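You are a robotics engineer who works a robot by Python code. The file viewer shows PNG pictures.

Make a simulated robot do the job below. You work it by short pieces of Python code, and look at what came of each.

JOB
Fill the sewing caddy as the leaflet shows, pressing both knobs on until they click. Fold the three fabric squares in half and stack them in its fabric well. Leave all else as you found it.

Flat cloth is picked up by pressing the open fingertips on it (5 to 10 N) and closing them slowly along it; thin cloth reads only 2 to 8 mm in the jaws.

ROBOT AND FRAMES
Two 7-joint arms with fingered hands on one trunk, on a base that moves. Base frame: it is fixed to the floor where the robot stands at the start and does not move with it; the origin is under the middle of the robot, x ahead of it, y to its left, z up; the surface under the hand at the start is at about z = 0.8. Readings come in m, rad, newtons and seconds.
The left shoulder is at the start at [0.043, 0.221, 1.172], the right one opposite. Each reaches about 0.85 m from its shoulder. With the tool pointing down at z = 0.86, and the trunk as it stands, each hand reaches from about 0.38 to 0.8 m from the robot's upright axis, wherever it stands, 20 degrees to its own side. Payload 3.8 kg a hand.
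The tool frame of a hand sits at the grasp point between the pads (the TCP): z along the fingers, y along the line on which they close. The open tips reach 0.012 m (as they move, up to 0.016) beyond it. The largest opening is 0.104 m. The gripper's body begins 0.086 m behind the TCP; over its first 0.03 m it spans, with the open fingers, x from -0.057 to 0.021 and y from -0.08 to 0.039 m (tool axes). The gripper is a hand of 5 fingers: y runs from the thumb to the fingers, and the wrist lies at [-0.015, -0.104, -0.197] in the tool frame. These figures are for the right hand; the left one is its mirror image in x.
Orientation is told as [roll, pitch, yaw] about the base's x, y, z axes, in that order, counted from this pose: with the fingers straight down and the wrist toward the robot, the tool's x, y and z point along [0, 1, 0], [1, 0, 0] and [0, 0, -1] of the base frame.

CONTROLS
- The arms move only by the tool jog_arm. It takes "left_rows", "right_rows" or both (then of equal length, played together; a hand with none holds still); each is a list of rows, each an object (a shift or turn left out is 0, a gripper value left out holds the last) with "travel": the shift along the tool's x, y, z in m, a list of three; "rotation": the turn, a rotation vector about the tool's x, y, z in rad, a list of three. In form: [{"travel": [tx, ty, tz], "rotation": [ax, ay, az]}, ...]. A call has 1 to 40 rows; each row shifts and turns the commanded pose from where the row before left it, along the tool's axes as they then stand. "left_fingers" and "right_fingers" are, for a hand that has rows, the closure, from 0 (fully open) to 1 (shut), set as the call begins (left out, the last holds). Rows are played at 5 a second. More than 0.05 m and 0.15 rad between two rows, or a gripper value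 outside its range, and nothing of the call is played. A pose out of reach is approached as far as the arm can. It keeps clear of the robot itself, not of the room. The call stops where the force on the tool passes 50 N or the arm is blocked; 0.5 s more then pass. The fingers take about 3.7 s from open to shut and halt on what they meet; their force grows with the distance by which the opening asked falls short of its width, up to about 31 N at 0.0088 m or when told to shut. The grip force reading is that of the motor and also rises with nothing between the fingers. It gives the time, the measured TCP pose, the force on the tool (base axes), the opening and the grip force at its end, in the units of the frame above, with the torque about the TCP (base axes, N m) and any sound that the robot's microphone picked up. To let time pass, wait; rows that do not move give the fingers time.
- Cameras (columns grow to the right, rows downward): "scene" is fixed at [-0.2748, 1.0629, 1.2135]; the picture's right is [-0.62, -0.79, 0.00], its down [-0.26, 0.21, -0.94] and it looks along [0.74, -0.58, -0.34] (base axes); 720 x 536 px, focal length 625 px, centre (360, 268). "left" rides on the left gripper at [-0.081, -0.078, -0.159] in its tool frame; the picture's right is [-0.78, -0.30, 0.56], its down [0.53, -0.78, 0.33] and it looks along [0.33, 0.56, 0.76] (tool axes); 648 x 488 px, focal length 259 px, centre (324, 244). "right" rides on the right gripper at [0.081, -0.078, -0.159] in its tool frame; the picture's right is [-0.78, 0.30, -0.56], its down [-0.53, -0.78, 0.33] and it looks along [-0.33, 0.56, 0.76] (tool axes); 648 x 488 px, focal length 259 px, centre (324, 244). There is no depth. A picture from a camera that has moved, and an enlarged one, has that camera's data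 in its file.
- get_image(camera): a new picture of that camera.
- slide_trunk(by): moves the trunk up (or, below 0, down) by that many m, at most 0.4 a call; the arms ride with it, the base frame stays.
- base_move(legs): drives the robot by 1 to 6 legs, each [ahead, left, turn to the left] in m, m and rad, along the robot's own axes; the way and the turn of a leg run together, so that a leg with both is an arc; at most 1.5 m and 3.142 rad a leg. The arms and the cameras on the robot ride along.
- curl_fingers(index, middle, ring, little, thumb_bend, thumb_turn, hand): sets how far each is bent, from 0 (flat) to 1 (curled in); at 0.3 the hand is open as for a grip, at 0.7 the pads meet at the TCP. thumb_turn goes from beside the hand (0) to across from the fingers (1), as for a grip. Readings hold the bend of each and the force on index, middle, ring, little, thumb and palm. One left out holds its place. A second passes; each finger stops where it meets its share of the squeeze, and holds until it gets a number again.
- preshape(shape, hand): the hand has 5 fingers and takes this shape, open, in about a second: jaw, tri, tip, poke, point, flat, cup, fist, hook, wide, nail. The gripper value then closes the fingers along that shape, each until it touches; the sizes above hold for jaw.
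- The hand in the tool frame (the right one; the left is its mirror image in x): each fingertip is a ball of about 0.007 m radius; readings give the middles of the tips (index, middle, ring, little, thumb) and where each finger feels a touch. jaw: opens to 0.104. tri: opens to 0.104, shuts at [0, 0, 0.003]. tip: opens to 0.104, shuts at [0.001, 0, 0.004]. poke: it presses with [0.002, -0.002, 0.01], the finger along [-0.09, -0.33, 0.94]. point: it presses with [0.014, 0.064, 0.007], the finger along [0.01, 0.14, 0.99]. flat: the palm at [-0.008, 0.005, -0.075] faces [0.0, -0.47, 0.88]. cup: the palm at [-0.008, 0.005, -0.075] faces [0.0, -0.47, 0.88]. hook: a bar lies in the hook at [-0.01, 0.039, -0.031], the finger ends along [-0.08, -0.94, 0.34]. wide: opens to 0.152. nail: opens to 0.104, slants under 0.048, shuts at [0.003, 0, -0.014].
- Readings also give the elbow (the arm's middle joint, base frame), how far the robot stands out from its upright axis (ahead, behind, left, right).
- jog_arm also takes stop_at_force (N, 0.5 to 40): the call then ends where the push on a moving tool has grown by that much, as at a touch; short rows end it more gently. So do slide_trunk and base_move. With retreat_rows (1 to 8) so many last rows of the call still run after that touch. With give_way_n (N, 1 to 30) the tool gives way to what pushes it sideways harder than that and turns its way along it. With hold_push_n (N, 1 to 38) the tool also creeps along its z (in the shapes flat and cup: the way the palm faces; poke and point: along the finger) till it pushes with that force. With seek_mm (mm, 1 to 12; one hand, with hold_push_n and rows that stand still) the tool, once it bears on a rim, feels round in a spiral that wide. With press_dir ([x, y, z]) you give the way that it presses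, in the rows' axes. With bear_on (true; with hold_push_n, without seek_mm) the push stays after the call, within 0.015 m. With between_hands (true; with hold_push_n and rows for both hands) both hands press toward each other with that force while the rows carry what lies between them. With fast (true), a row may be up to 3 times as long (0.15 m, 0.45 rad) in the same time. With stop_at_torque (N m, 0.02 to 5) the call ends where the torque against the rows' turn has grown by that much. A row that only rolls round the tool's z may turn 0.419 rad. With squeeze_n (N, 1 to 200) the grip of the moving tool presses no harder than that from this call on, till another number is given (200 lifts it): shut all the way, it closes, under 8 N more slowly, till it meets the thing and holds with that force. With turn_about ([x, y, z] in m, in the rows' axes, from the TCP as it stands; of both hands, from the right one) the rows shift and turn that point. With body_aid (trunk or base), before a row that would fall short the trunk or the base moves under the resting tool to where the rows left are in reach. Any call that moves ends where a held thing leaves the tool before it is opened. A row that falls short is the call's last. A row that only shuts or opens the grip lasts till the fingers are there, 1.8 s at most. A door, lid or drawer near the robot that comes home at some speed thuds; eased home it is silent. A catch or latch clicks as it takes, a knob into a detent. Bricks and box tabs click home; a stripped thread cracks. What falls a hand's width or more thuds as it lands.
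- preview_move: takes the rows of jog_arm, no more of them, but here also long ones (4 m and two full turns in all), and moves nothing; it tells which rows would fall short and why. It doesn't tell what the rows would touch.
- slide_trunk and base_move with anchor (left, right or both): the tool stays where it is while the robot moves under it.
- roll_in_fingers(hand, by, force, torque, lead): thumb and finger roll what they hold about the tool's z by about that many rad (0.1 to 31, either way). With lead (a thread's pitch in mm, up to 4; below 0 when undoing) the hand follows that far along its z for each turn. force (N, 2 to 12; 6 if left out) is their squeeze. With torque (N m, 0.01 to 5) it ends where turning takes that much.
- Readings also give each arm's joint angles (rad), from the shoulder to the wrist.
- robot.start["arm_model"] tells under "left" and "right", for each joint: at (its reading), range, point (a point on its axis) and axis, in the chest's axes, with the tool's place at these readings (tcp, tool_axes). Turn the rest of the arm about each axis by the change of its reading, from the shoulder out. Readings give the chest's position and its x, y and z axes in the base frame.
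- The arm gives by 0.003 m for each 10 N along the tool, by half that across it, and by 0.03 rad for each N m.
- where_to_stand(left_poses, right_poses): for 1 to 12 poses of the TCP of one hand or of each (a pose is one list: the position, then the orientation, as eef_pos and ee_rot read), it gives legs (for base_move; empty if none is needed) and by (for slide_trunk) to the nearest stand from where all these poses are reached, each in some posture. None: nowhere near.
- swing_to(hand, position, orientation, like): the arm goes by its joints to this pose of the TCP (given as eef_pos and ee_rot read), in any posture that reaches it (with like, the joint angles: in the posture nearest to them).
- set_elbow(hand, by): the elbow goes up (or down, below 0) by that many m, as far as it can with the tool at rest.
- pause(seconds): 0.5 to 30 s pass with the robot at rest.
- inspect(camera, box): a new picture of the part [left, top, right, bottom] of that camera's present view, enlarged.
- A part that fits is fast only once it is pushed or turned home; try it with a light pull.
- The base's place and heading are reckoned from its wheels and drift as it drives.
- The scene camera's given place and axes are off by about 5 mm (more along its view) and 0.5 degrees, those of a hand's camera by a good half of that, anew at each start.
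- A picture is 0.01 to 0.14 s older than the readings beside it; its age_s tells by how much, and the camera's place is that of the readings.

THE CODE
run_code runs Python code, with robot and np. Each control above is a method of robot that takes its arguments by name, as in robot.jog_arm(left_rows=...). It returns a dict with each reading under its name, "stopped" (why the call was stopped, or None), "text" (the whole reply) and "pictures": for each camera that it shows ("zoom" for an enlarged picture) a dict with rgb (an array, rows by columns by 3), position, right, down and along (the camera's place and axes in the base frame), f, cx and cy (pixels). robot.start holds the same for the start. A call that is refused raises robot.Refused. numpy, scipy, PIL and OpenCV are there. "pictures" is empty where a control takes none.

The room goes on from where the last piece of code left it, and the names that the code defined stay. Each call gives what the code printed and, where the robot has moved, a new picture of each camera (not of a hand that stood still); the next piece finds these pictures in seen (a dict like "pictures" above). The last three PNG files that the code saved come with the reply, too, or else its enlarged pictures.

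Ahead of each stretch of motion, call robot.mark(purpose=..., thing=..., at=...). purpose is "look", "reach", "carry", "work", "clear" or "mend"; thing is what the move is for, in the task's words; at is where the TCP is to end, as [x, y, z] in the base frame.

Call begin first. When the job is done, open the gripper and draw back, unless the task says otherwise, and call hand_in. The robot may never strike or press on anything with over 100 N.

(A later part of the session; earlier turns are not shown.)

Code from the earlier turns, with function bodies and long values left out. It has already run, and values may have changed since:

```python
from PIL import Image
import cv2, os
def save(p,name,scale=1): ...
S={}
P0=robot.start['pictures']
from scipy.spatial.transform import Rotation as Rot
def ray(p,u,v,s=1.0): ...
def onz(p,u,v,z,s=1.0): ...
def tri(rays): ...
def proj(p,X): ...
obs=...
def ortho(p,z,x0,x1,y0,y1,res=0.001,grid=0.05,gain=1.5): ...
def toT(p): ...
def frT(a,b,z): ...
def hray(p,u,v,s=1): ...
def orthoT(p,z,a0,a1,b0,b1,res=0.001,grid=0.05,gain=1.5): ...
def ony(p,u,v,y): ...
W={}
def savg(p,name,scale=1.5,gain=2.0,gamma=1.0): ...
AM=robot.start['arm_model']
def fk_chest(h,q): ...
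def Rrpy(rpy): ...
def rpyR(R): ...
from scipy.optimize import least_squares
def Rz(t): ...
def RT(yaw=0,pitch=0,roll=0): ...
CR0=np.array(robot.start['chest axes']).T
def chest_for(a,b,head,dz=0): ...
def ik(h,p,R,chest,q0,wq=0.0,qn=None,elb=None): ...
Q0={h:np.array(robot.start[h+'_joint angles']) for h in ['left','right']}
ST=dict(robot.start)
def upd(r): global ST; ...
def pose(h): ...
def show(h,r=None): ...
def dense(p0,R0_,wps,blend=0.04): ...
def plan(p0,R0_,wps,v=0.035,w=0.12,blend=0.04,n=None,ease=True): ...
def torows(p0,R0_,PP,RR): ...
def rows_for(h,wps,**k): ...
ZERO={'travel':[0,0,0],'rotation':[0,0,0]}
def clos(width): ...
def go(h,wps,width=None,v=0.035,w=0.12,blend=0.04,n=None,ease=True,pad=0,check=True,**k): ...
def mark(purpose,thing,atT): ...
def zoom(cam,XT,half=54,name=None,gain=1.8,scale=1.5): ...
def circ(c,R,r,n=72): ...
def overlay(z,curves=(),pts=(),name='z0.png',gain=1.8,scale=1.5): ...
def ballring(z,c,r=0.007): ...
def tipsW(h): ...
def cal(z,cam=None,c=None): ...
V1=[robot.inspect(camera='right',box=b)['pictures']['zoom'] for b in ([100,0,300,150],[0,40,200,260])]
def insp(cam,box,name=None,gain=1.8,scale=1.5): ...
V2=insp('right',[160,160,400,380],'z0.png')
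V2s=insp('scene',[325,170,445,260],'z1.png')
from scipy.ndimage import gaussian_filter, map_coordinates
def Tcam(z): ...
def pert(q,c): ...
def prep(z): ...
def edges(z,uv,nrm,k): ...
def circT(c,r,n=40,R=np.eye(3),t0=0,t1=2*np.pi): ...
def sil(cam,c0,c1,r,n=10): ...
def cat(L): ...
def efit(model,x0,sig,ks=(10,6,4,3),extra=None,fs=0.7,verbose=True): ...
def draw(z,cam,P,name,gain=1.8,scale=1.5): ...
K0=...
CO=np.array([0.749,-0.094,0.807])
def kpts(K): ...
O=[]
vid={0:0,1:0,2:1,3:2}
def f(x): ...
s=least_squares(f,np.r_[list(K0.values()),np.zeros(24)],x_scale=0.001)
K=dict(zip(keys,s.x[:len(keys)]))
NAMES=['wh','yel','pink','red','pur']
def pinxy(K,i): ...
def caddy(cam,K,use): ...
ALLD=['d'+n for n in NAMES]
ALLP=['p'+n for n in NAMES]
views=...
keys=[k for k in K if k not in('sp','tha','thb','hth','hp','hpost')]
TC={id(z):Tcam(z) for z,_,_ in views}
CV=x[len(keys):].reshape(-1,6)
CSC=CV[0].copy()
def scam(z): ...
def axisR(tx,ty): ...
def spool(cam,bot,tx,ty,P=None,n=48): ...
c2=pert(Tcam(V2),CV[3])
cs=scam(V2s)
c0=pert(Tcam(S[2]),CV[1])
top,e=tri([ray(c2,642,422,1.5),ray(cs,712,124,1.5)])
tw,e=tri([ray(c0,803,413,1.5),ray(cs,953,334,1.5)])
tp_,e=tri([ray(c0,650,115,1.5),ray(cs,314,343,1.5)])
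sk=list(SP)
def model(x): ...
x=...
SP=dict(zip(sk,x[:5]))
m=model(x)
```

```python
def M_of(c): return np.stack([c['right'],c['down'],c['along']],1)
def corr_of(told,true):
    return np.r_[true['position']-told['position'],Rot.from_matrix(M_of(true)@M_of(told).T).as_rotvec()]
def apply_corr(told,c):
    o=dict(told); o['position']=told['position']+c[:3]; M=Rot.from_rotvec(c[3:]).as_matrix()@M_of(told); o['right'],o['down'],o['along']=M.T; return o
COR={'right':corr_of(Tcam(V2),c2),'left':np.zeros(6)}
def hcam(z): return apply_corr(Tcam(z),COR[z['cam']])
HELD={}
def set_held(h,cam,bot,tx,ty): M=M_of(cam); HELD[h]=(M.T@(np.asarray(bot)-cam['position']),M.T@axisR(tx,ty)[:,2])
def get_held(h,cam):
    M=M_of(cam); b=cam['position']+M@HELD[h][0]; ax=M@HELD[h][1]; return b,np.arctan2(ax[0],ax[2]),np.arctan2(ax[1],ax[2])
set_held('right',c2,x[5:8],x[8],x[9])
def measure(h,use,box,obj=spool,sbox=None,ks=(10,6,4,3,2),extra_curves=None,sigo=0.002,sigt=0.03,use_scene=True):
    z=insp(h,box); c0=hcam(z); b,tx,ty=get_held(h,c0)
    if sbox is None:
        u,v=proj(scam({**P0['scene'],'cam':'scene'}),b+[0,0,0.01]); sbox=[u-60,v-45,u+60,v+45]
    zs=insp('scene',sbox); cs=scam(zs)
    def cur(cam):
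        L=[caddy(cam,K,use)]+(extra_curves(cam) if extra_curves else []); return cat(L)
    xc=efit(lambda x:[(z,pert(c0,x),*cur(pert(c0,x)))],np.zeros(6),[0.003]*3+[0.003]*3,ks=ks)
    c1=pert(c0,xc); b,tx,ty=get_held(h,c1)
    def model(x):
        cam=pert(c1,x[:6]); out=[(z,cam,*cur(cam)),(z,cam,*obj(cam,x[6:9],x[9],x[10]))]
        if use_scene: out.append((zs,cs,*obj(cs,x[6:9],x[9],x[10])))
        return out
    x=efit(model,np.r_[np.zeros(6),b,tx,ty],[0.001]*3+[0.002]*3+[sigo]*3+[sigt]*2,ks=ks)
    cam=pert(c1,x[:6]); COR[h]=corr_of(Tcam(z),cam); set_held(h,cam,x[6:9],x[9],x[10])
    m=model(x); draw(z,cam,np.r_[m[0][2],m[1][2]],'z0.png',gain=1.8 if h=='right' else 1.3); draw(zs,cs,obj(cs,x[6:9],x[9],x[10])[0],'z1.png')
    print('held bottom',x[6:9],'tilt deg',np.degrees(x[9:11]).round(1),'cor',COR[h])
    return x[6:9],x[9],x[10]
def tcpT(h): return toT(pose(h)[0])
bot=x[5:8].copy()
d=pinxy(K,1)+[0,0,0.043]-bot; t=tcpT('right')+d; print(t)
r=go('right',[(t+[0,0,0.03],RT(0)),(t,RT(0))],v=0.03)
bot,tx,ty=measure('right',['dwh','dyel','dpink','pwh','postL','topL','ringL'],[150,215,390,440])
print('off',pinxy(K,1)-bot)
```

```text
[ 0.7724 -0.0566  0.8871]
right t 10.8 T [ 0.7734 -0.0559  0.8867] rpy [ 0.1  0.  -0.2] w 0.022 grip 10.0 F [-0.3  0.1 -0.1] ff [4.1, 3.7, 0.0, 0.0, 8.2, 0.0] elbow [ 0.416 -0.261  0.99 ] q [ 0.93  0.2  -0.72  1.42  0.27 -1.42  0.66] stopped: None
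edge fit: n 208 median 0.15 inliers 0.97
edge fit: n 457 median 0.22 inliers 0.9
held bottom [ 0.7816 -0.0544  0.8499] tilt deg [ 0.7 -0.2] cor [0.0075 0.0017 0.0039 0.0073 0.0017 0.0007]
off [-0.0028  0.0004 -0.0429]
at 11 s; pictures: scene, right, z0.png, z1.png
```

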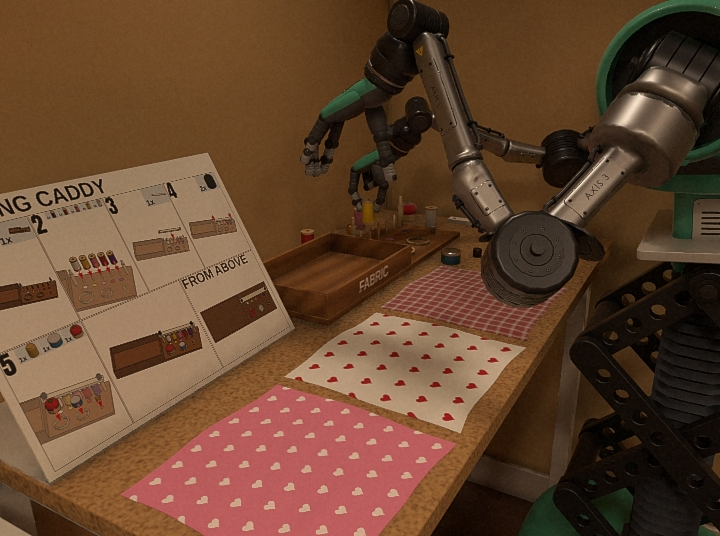

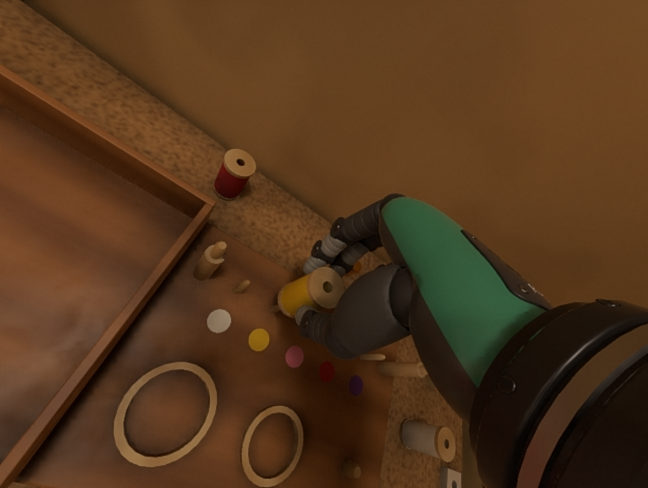

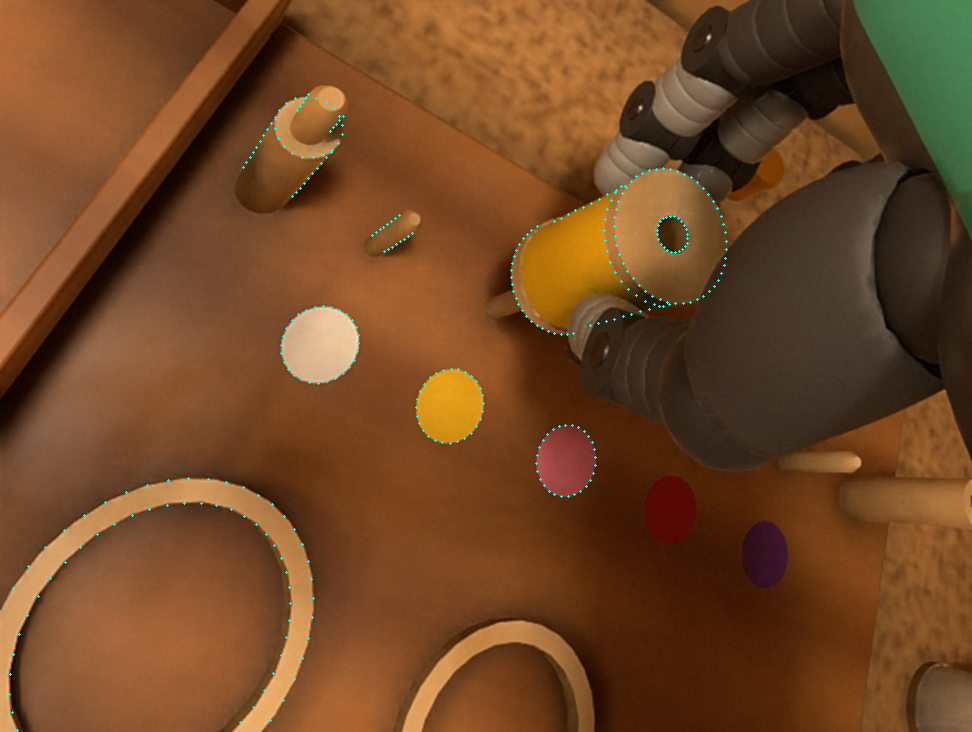

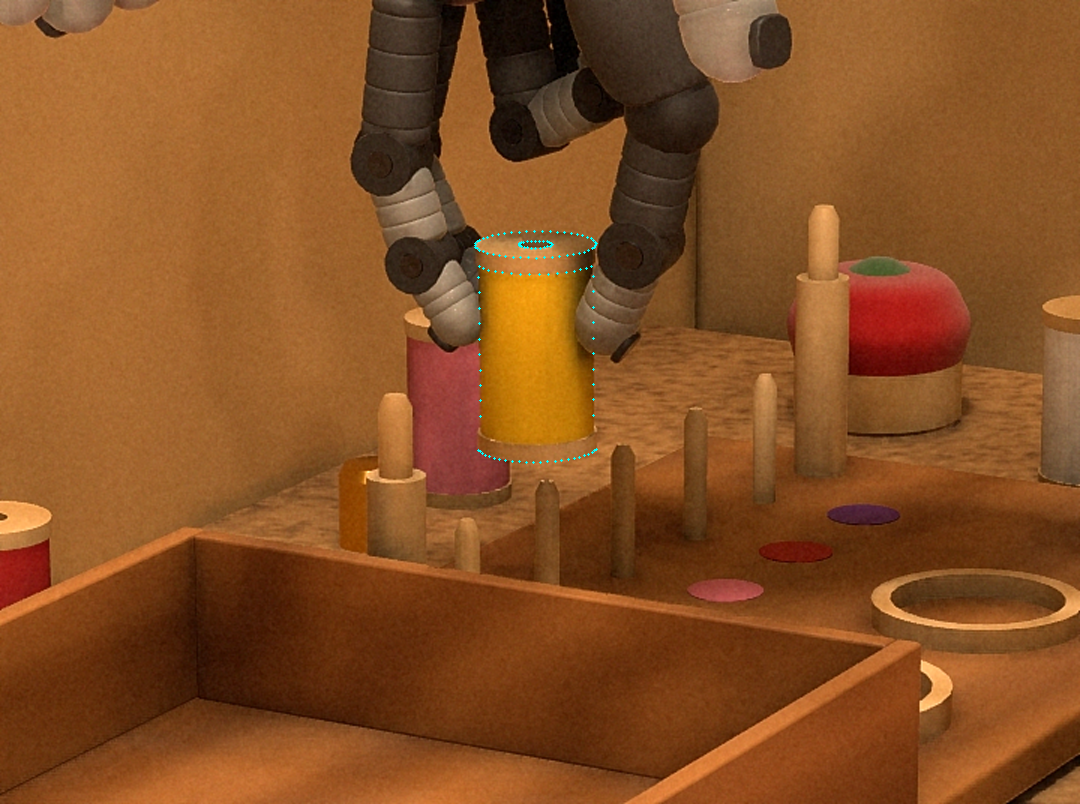

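```python
off=pinxy(K,1)-bot; t=tcpT('right'); t1=t+[off[0],off[1],-0.002]; t2=t+[off[0],off[1],off[2]-0.002]
r=go('right',[(t1,None),(t2,None)],v=0.005,blend=0.001,ease=False,stop_at_force=3)
print(t2)
z=insp('scene',[310,180,430,270],'z0.png')
```

```text
right t 13.7 T [ 0.7707 -0.0561  0.8444] rpy [ 0.1 -0.1 -0.1] w 0.022 grip 9.7 F [ 0.2 -0.3  1.2] ff [4.2, 4.1, 0.0, 0.0, 8.7, 0.0] elbow [ 0.404 -0.26   0.976] q [ 0.87  0.2  -0.74  1.39  0.23 -1.33  0.68] stopped: stopped in row 10 (right hand): the force on the tool changed by as much as was asked; the commanded pose now lies on the row's line, as far along as the tool got
[ 0.7706 -0.0555  0.8418]
at 14 s; pictures: scene, right, z0.png
```

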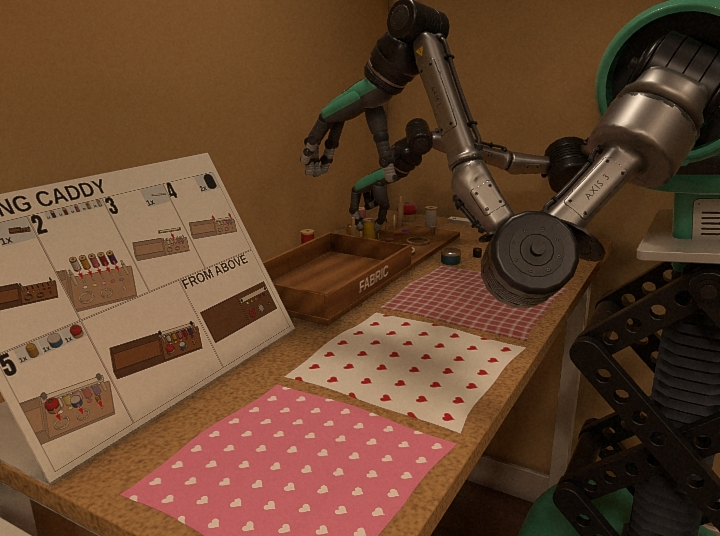

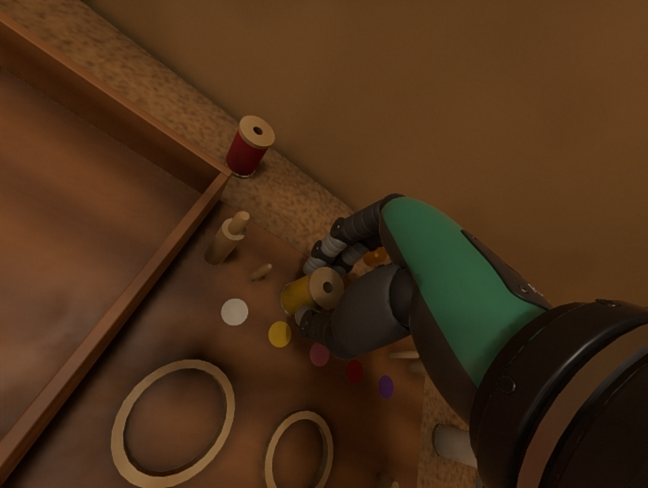

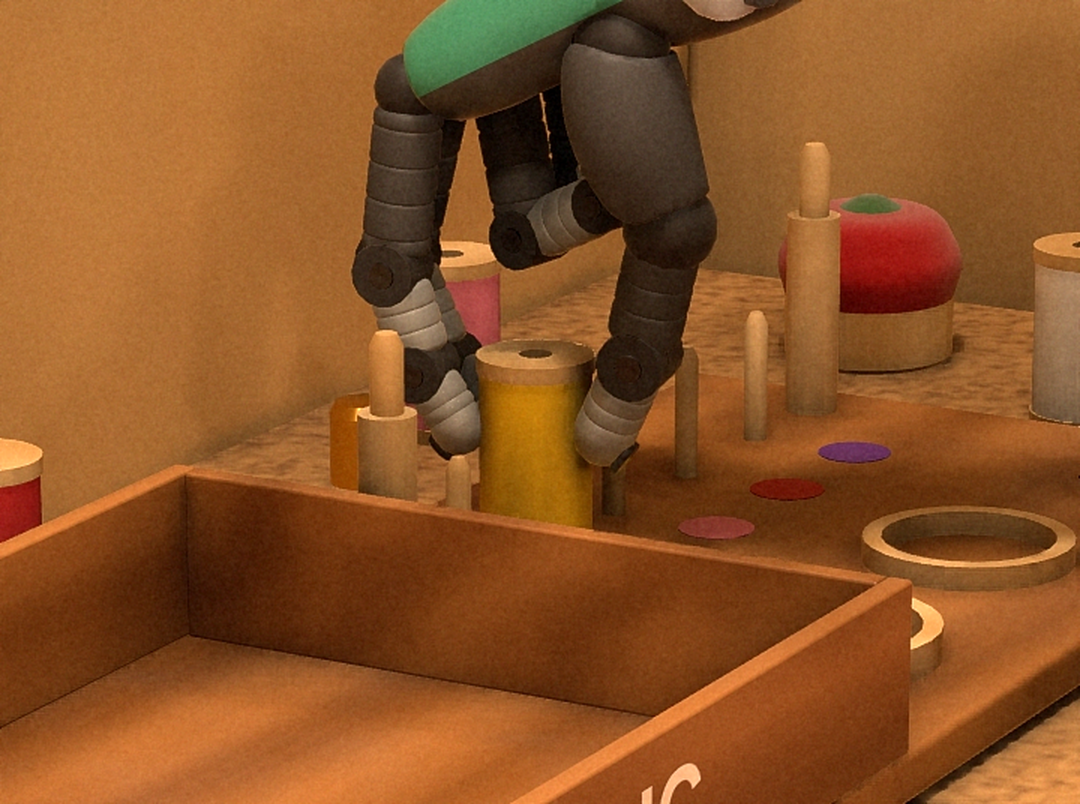

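```python
def chest_now(): return np.array(ST['chest position']),np.array(ST['chest axes']).T
def simulate(h,wps,q=None,p0=None,Rs=None,chest=None,verbose=True,margin=0.6,**k):
    cp,CR=chest or chest_now(); q=np.array(ST[h+'_joint angles'] if q is None else q,float)
    pp,RR,_,_=fk_chest(h,q); p0=CR@pp+cp; Rs=CR@RR
    PP,RRs=plan(p0,Rs,[(frT(*w[0]),Rs if w[1] is None else w[1]) for w in wps],v=0.005,w=0.02,ease=False)
    lo,hi=np.array(AM[h]['range']).T; E=[]
    for p,R in zip(PP,RRs):
        for it in range(2):
            pp,Rr,pts,axs=fk_chest(h,q)
            e=np.r_[CR.T@(p-cp)-pp,Rot.from_matrix(CR.T@R@Rr.T).as_rotvec()]
            J=np.r_[np.cross(axs,pp-pts).T,axs.T]; Ji=J.T@np.linalg.inv(J@J.T+1e-6*np.eye(6))
            g=np.maximum(lo+margin-q,0)-np.maximum(q-hi+margin,0)
            q=q+Ji@e+(np.eye(7)-Ji@J)@(0.3*g)
        E.append(toT(CR@fk_chest(h,q)[2][3]+cp))
    E=np.array(E)
    if verbose: print('sim q',q.round(2),'elbow',E[-1].round(3),'b range',E[:,1].min().round(3),E[:,1].max().round(3),'zmin',E[:,2].min().round(3),'err',np.linalg.norm(e).round(4))
    return q
simulate('right',[((0.7734,-0.0559,0.8867),RT(0))],q=[0.752,0.216,-0.599,1.836,0.182,-1.7,0.642])
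simulate('right',[((0.4505,-0.2536,0.8676),RT(-21.5))],q=Q0['right'],chest=(np.array(robot.start['chest position']),CR0))
for yaw in (0,-15,-30,15):
    simulate('right',[((0.77,-0.056,0.92),RT(0)),((0.72,-0.279,0.92),RT(yaw)),((0.72,-0.279,0.83),RT(yaw))])
# wall in the caddy frame
for i,c in enumerate(['scene','right','left']): W[i]['cam']=c
w0=scam(W[0]); w1=pert(Tcam(W[1]),CV[1]); w2=pert(Tcam(W[2]),CV[2])
x,e=tri([hray(w0,513,630,1.5),hray(w0,516,100,1.5),hray(w1,853,3,1.5),hray(w1,360,590,1.5),hray(w2,506,220,1.5),hray(w2,460,5,1.5)]);print('wall corner',x,e)
```

```text
sim q [ 0.93  0.2  -0.71  1.42  0.26 -1.42  0.65] elbow [ 0.416 -0.259  0.989] b range -0.271 -0.259 zmin 0.956 err 0.0001
sim q [ 0.51  0.2  -0.55  1.93  0.04 -1.6   0.58] elbow [ 0.067 -0.312  0.914] b range -0.312 -0.22 zmin 0.905 err 0.0
sim q [ 0.62  0.81 -0.57  1.69  0.63 -1.14  0.52] elbow [ 0.313 -0.421  0.998] b range -0.428 -0.26 zmin 0.977 err 0.0001
sim q [ 0.73  0.84 -0.75  1.71  0.51 -1.24  0.91] elbow [ 0.327 -0.425  1.014] b range -0.431 -0.26 zmin 0.977 err 0.0001
sim q [ 0.93  0.86 -1.    1.69  0.49 -1.36  1.27] elbow [ 0.351 -0.426  1.04 ] b range -0.431 -0.26 zmin 0.977 err 0.0001
sim q [ 0.59  0.79 -0.47  1.64  0.82 -1.09  0.12] elbow [ 0.31  -0.418  0.993] b range -0.425 -0.26 zmin 0.977 err 0.0001
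wall corner [ 0.9294 -0.4246  0.    ] [0.0003 0.0003 0.001  0.0009 0.0002 0.    ]
at 14 s; pictures: none, as the robot has not moved
```

```python
def like(h,pT,R,eb=None,q0=None,chest=None):
    ch=chest or chest_now(); q0=np.array(ST[h+'_joint angles'] if q0 is None else q0,float)
    q,e,pts=ik(h,frT(*pT),R,ch,q0,wq=0.001,elb=(None if eb is None else (lambda E:0.1*(toT(E)[1]-eb))))
    print('like',q.round(2),'err',round(e,4),'elbow',toT(pts[3]).round(3)); return q
def swingpath(h,q1,q0=None,n=6):
    cp,CR=chest_now(); q0=np.array(ST[h+'_joint angles'] if q0 is None else q0,float)
    for s in np.linspace(0,1,n):
        p,R,pts,_=fk_chest(h,q0+(q1-q0)*s); print('  ',toT(CR@p+cp).round(3),toT(CR@pts[3]+cp).round(3))
def swing(h,pT,R,q):
    r=upd(robot.swing_to(hand=h,position=[float(x) for x in frT(*pT)],orientation=[float(x) for x in rpyR(R)],like=[float(x) for x in q])); show(h); return r
def release(h,wps,width,**k):
    rows=[ZERO]+rows_for(h,wps,**k)
    r=upd(robot.jog_arm(**{h+'_rows':rows,h+'_fingers':clos(width)})); show(h); return r
t=tcpT('right'); mark('clear','yellow spool',t+[0,0,0.07])
r=release('right',[(t+[0,0,0.07],RT(0))],0.05,v=0.025)
tw=np.array([0.7284-0.007,-0.2773-0.002,0.905])
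q=like('right',tw,RT(0),eb=-0.285); swingpath('right',q)
```

```text
right t 16.3 T [ 0.7711 -0.0557  0.9138] rpy [-0.1  0.2 -0. ] w 0.0505 grip 0.0 F [ 0.2  0.  -0.1] ff [0.0, 0.0, 0.0, 0.0, 0.0, 0.0] elbow [ 0.427 -0.268  1.005] q [ 1.    0.23 -0.76  1.45  0.34 -1.48  0.69] stopped: None
like [ 0.56  0.22  0.05  1.77  0.23 -1.58 -0.01] err 0.0 elbow [ 0.338 -0.285  0.927]
   [ 0.771 -0.056  0.914] [ 0.427 -0.269  1.005]
   [ 0.768 -0.082  0.921] [ 0.413 -0.271  0.987]
   [ 0.764 -0.119  0.924] [ 0.397 -0.275  0.97 ]
   [ 0.757 -0.166  0.922] [ 0.379 -0.278  0.955]
   [ 0.743 -0.22   0.916] [ 0.36  -0.282  0.94 ]
   [ 0.721 -0.279  0.905] [ 0.338 -0.285  0.927]
at 16 s; pictures: scene, right
```

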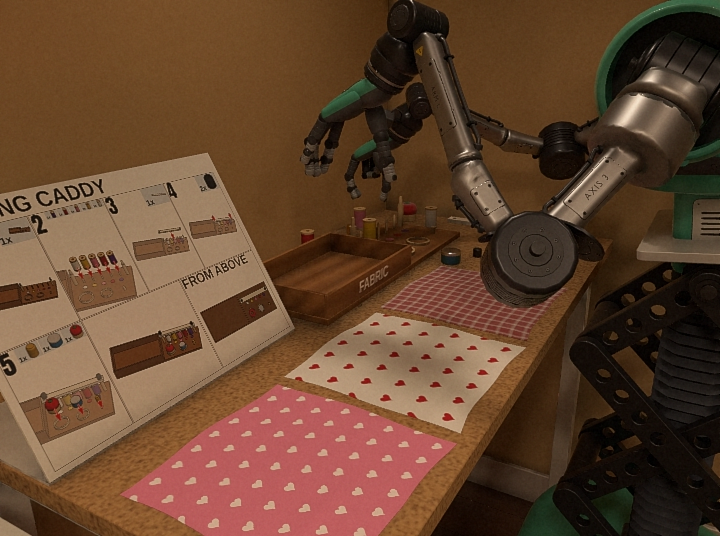

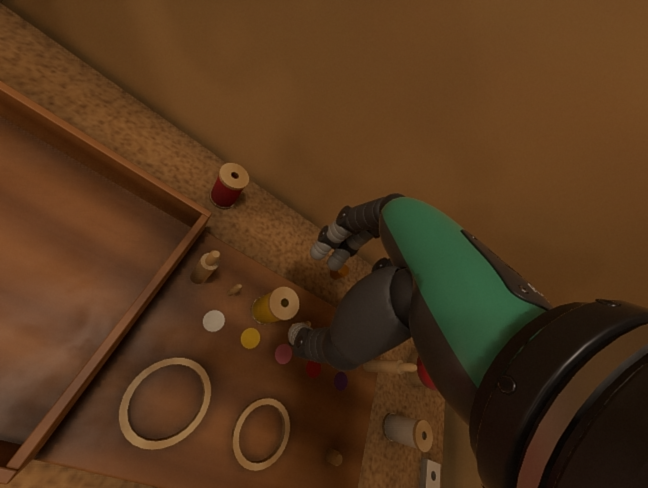

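```python
def look(h,use,box,objs=(),extra_curves=None,ks=(10,6,4,3,2),name='z0.png',z=None):
    """objs: list of (func,bottom guess, z sigma); returns camera, positions"""
    z=z or insp(h,box); c0=hcam(z)
    def cur(cam):
        L=([caddy(cam,K,use)] if use else [])+(extra_curves(cam) if extra_curves else []); return cat(L)
    xc=efit(lambda x:[(z,pert(c0,x),*cur(pert(c0,x)))],np.zeros(6),[0.003]*3+[0.003]*3,ks=ks)
    cam=pert(c0,xc); COR[h]=corr_of(Tcam(z),cam); out=[]; PP=[cur(cam)[0]]
    for fn,b,sz in objs:
        x=efit(lambda x:[(z,cam,*fn(cam,x,0,0))],b,[0.003,0.003,sz],ks=ks); out.append(x); PP.append(fn(cam,x,0,0)[0]); print('obj',x)
    if name: draw(z,cam,np.concatenate(PP),name,gain=1.8 if h=='right' else 1.3)
    print('cor',COR[h]); return cam,out
ZT=0.7924
cam,(red,yel)=look('right',['dwh','dyel','dpink','pwh','postL','topL','ringL'],[130,150,370,400],[(spool,[0.876,0.046,ZT],0.0003),(spool,pinxy(K,1),0.001)])
def told_tcp_for(h,pT):
    """told TCP that puts the true TCP at pT, from the camera correction"""
    c=COR[h]; p,R=pose(h); off=toT(R@np.array([0.081 if h=='right' else -0.081,-0.078,-0.159]))
    return np.asarray(pT)-(c[:3]-np.cross(c[3:],off))
print(told_tcp_for('right',[0,0,0]))
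tw=told_tcp_for('right',[0.7284,-0.2773,0.885])
mark('reach','white spool',[tw[0],tw[1],0.83])
q=like('right',tw,RT(0),eb=-0.285); r=swing('right',tw,RT(0),q)
```

```text
edge fit: n 194 median 0.13 inliers 0.93
edge fit: n 132 median 0.24 inliers 0.92
obj [0.8782 0.0464 0.7925]
edge fit: n 131 median 0.24 inliers 0.76
obj [ 0.7796 -0.0545  0.8071]
cor [0.0073 0.0016 0.0042 0.0083 0.002  0.0011]
[-0.0071 -0.0031 -0.0034]
like [ 0.52  0.22  0.05  1.75  0.23 -1.51 -0.01] err 0.0 elbow [ 0.328 -0.285  0.921]
right t 18.1 T [ 0.7214 -0.2807  0.881 ] rpy [ 0.1 -0.2  0.2] w 0.0505 grip 0.1 F [0.1 0.4 0.1] ff [0.0, 0.0, 0.0, 0.1, 0.0, 0.0] elbow [ 0.327 -0.288  0.921] q [ 0.51  0.23  0.04  1.75  0.24 -1.51 -0.  ] stopped: None
at 18 s; pictures: scene, right, z0.png
```

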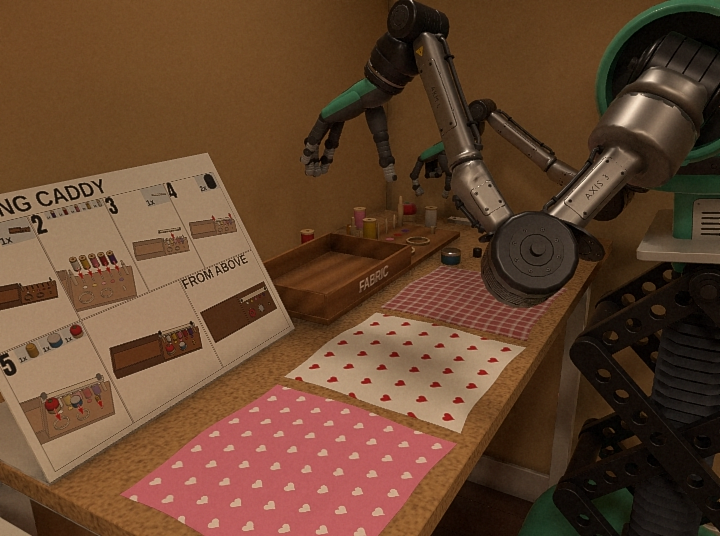

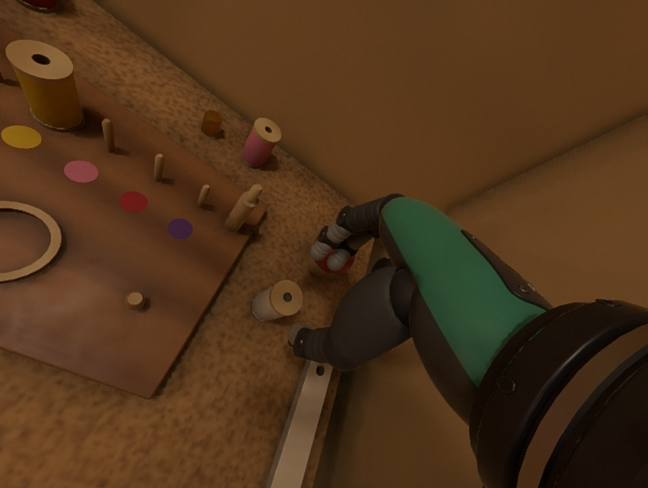

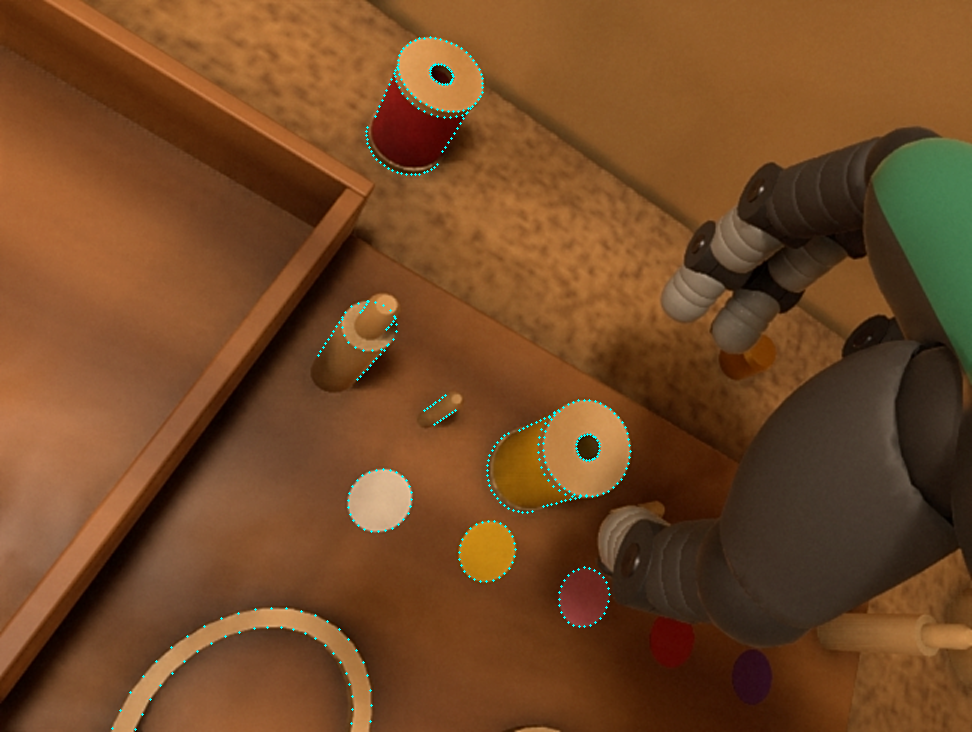

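```python
cam,(wh,pk)=look('right',['dpink','dred','dpur','ppink','pred','ppur','postR','topR','ringS'],[40,100,330,330],[(spool,[0.7284,-0.2773,ZT],0.0003),(spool,[0.879,-0.184,ZT],0.0003)])
zR3=insp('right',[190,90,300,180],'z1.png'); cR3=hcam(zR3)
tg=told_tcp_for('right',[wh[0]-0.0008,wh[1],ZT+0.0405]); print(tg)
assert np.linalg.norm(wh[:2]-[0.7284,-0.2773])<0.003
simulate('right',[(tg,RT(0))])
r=go('right',[(tg+[0,0,0.025],RT(0)),(tg,RT(0))],v=0.02)
def grip(h,n=10,rows=2):
    r=upd(robot.jog_arm(**{h+'_rows':[ZERO]*rows,h+'_fingers':1.0},squeeze_n=n)); show(h); print(ST[h+'_fingertips']); return r
r=grip('right')
```

```text
edge fit: n 206 median 0.31 inliers 0.95
edge fit: n 132 median 0.31 inliers 0.79
obj [ 0.7281 -0.2774  0.7925]
edge fit: n 130 median 0.14 inliers 0.92
obj [ 0.8791 -0.1841  0.7925]
cor [ 0.0068 -0.0027  0.0037  0.0075  0.0018  0.0011]
[ 0.7207 -0.2759  0.8299]
sim q [ 0.44  0.23  0.02  1.69  0.23 -1.37  0.01] elbow [ 0.308 -0.287  0.911] b range -0.289 -0.287 zmin 0.911 err 0.0
right t 19.4 T [ 0.7206 -0.2758  0.83  ] rpy [-0.2  0.3 -0.3] w 0.0505 grip 0.0 F [ 0.7 -0.3 -0.1] ff [0.0, 0.1, 0.0, 0.0, 0.0, 0.0] elbow [ 0.309 -0.283  0.911] q [ 0.44  0.21  0.02  1.69  0.21 -1.38  0.  ] stopped: None
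right t 21.3 T [ 0.7205 -0.2759  0.8304] rpy [-0.2  0.3 -0.3] w 0.0205 grip 6.1 F [ 0.4 -0.4  0.4] ff [2.4, 1.5, 0.0, 0.0, 4.2, 0.0] elbow [ 0.309 -0.283  0.911] q [ 0.44  0.21  0.02  1.7   0.21 -1.38  0.  ] stopped: None
[[0.0093, 0.0158, 0.0032], [-0.0077, 0.0148, 0.0039], [-0.025, -0.0071, -0.0572], [-0.0363, -0.0078, -0.063], [-0.0002, -0.0216, 0.0038]]
at 21 s; pictures: scene, right, z0.png, z1.png
```

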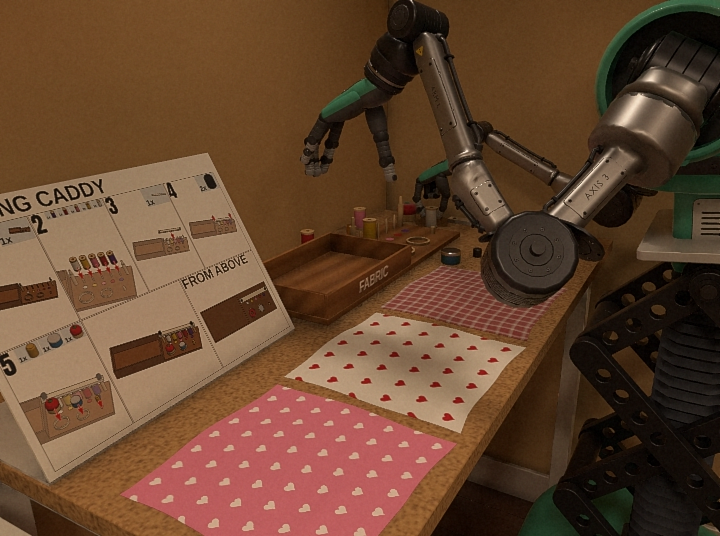

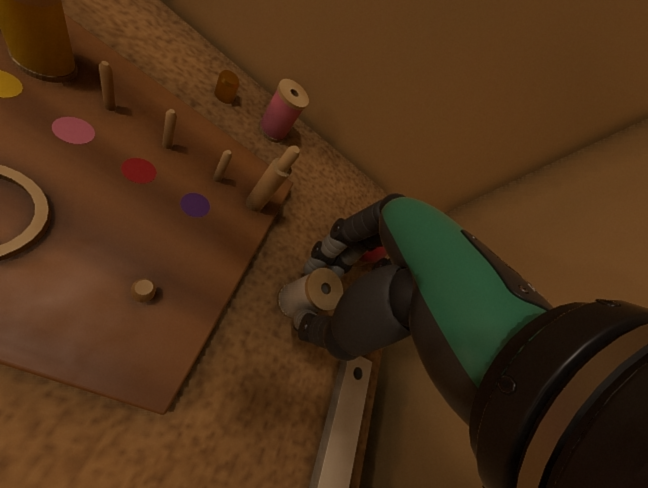

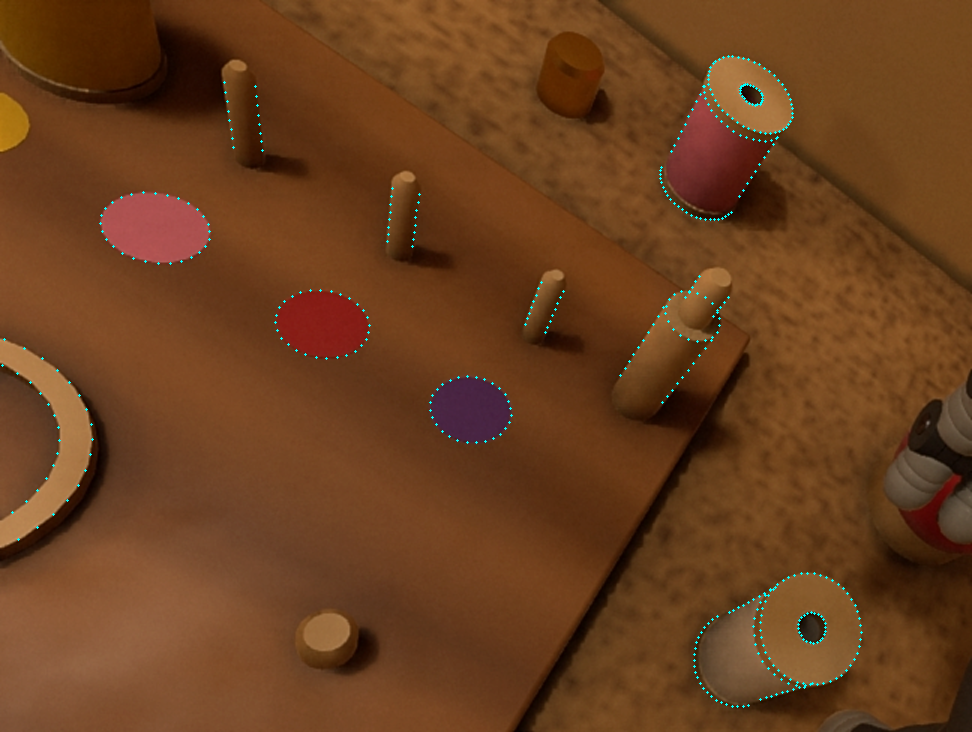

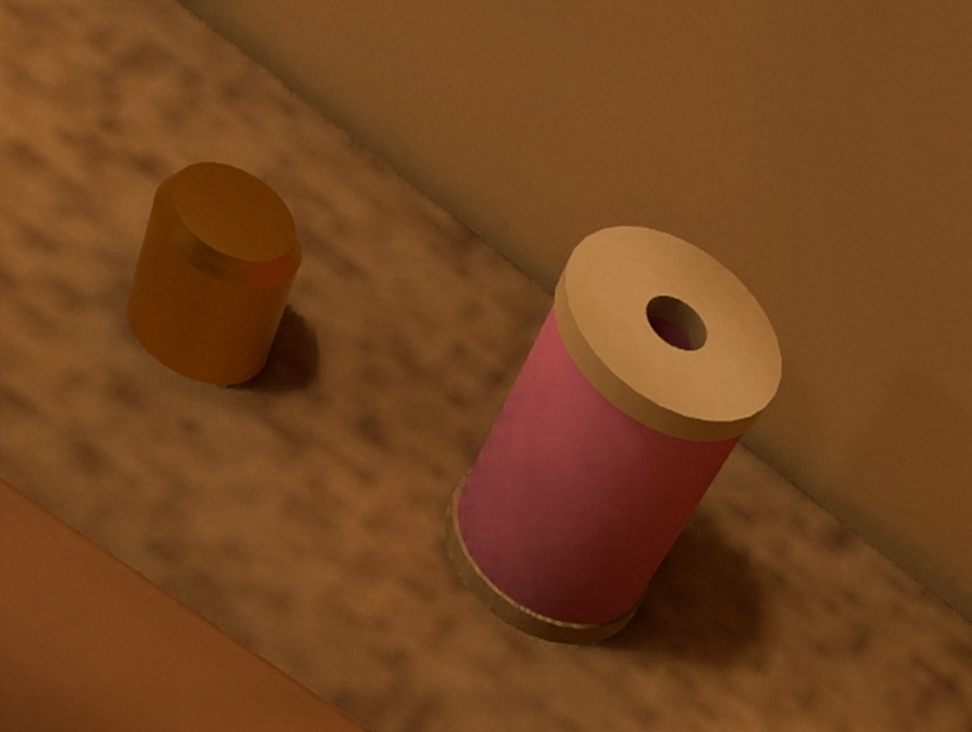

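```python
t=tcpT('right'); pw=pinxy(K,0); tg=np.array([pw[0]-0.0075,pw[1]-0.002,0.8845])
mark('carry','white spool',tg-[0,0,0.043])
wps=[(t+[0,0,0.08],RT(0)),((0.725,-0.05,0.915),RT(0)),(tg+[0,0,0.025],RT(0)),(tg,RT(0))]
simulate('right',wps)
r=go('right',wps,v=0.04)
COR['right']=np.array([0.0073,0.0016,0.0042,0.0083,0.002,0.0011])
HELD['right']=(HELD['right'][0]+M_of(hcam(insp('right',[0,0,648,488]))).T@np.array([0,0,0.0025]),HELD['right'][1])
bot,tx,ty=measure('right',['dwh','dyel','dpink','postL','topL','ringL'],[170,225,410,450])
print('off',pw-bot)
```

```text
sim q [ 1.    0.15 -0.82  1.35  0.28 -1.41  0.75] elbow [ 0.428 -0.243  1.001] b range -0.296 -0.239 zmin 0.912 err 0.0
right t 23.9 T [ 0.7711 -0.0151  0.885 ] rpy [0.1 0.1 0.2] w 0.019 grip 9.4 F [ 0.4 -0.6 -0.4] ff [5.8, 4.3, 0.0, 0.1, 9.8, 0.0] elbow [ 0.424 -0.235  0.995] q [ 0.97  0.12 -0.77  1.35  0.24 -1.42  0.71] stopped: None
edge fit: n 198 median 0.12 inliers 0.96
edge fit: n 448 median 0.19 inliers 0.91
held bottom [ 0.7778 -0.0112  0.8502] tilt deg [ 0.7 -0.4] cor [0.0077 0.0031 0.0045 0.0055 0.0034 0.0011]
off [ 0.001  -0.0028 -0.0432]
at 24 s; pictures: scene, right, z0.png, z1.png
```

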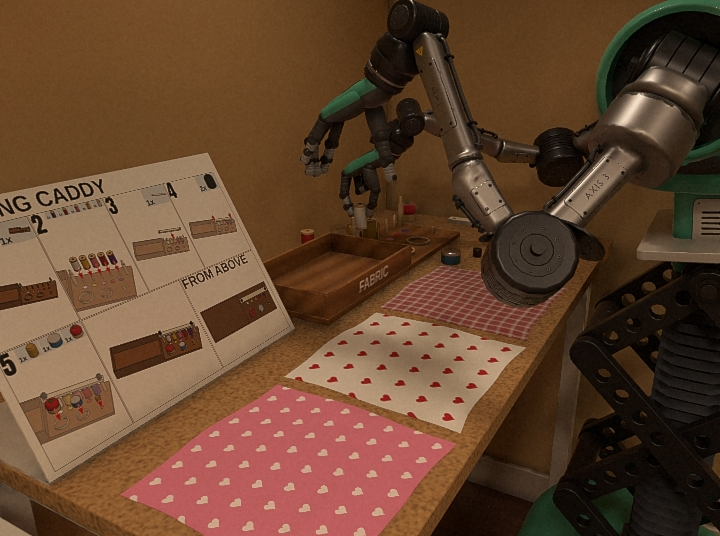

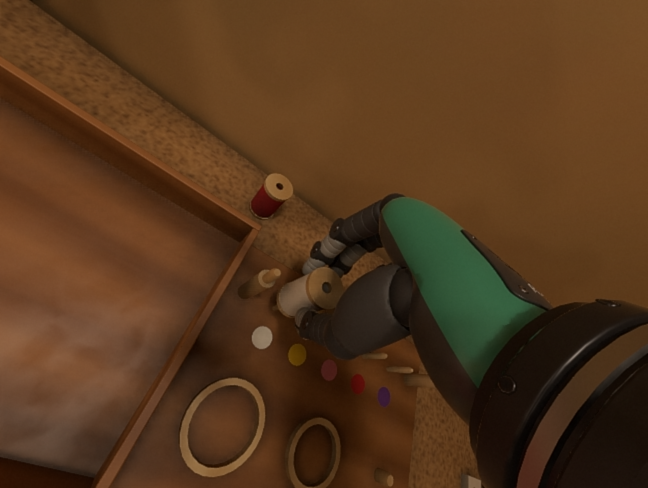

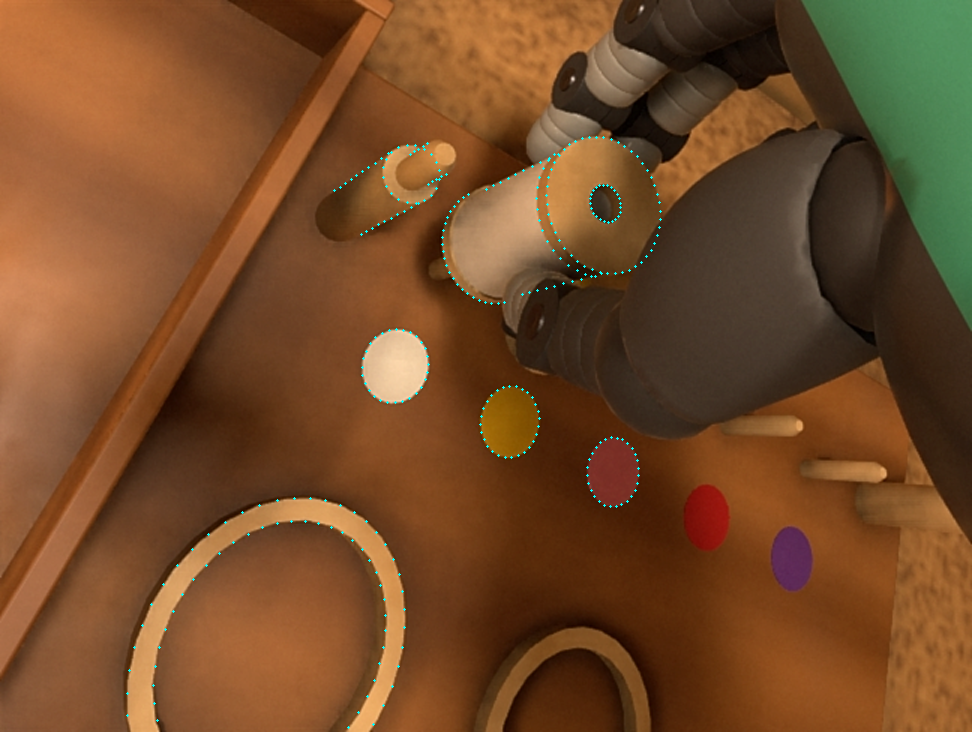

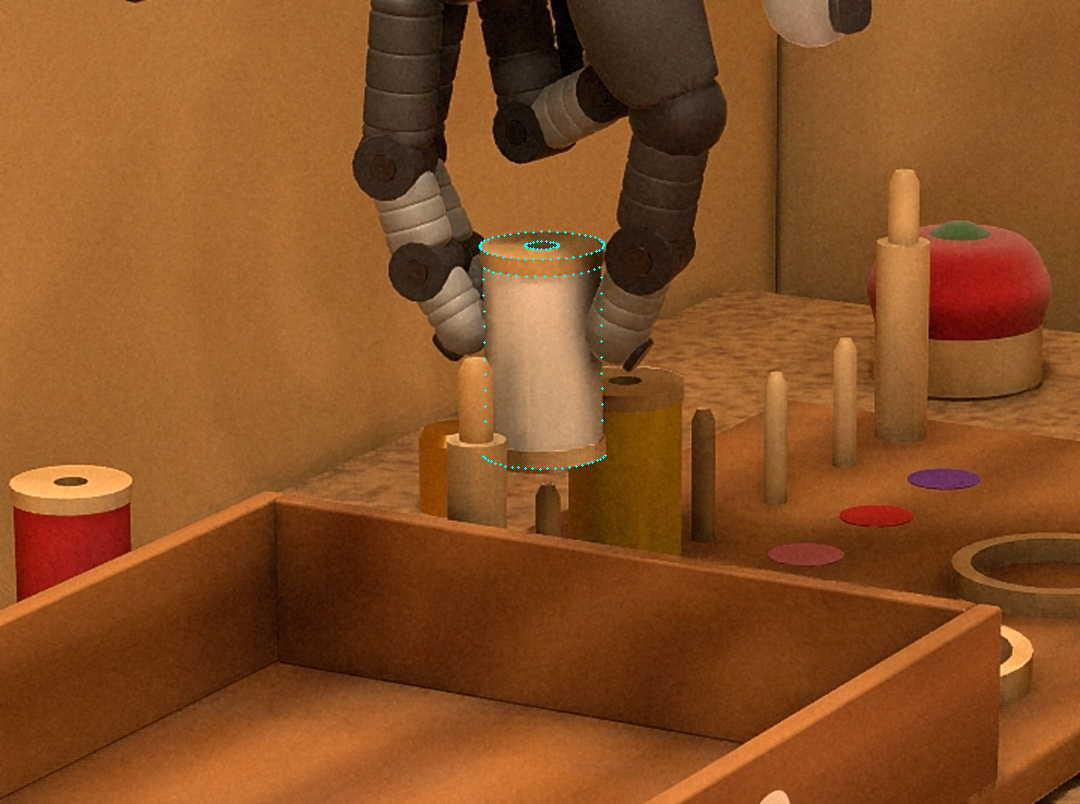

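```python
show('right')
def insert(h,off,over=0.002,f=3,first=0.002):
    t=tcpT(h); t1=t+[off[0],off[1],-first]; t2=t+[off[0],off[1],off[2]-over]
    r=go(h,[(t1,None),(t2,None)],v=0.005,blend=0.001,ease=False,stop_at_force=f)
    print('aim',t2,'went',tcpT(h)-t,'wanted',off); return r
r=insert('right',pw-bot)
z=insp('scene',[310,180,430,270],'z0.png')
```

```text
right t 23.9 T [ 0.7711 -0.0151  0.885 ] rpy [0.1 0.1 0.2] w 0.019 grip 9.4 F [ 0.4 -0.6 -0.4] ff [5.8, 4.3, 0.0, 0.1, 9.8, 0.0] elbow [ 0.424 -0.235  0.995] q [ 0.97  0.12 -0.77  1.35  0.24 -1.42  0.71] stopped: None
right t 26.6 T [ 0.7722 -0.0181  0.8433] rpy [0.1 0.  0.2] w 0.0198 grip 9.4 F [0.6 0.3 0.2] ff [6.3, 4.7, 0.0, 0.0, 10.1, 0.0] elbow [ 0.413 -0.236  0.983] q [ 0.91  0.12 -0.78  1.31  0.2  -1.33  0.72] stopped: stopped in row 10 (right hand): the force on the tool changed by as much as was asked; the commanded pose now lies on the row's line, as far along as the tool got
aim [ 0.7721 -0.0179  0.8398] went [ 0.0011 -0.003  -0.0417] wanted [ 0.001  -0.0028 -0.0432]
at 27 s; pictures: scene, right, z0.png
```

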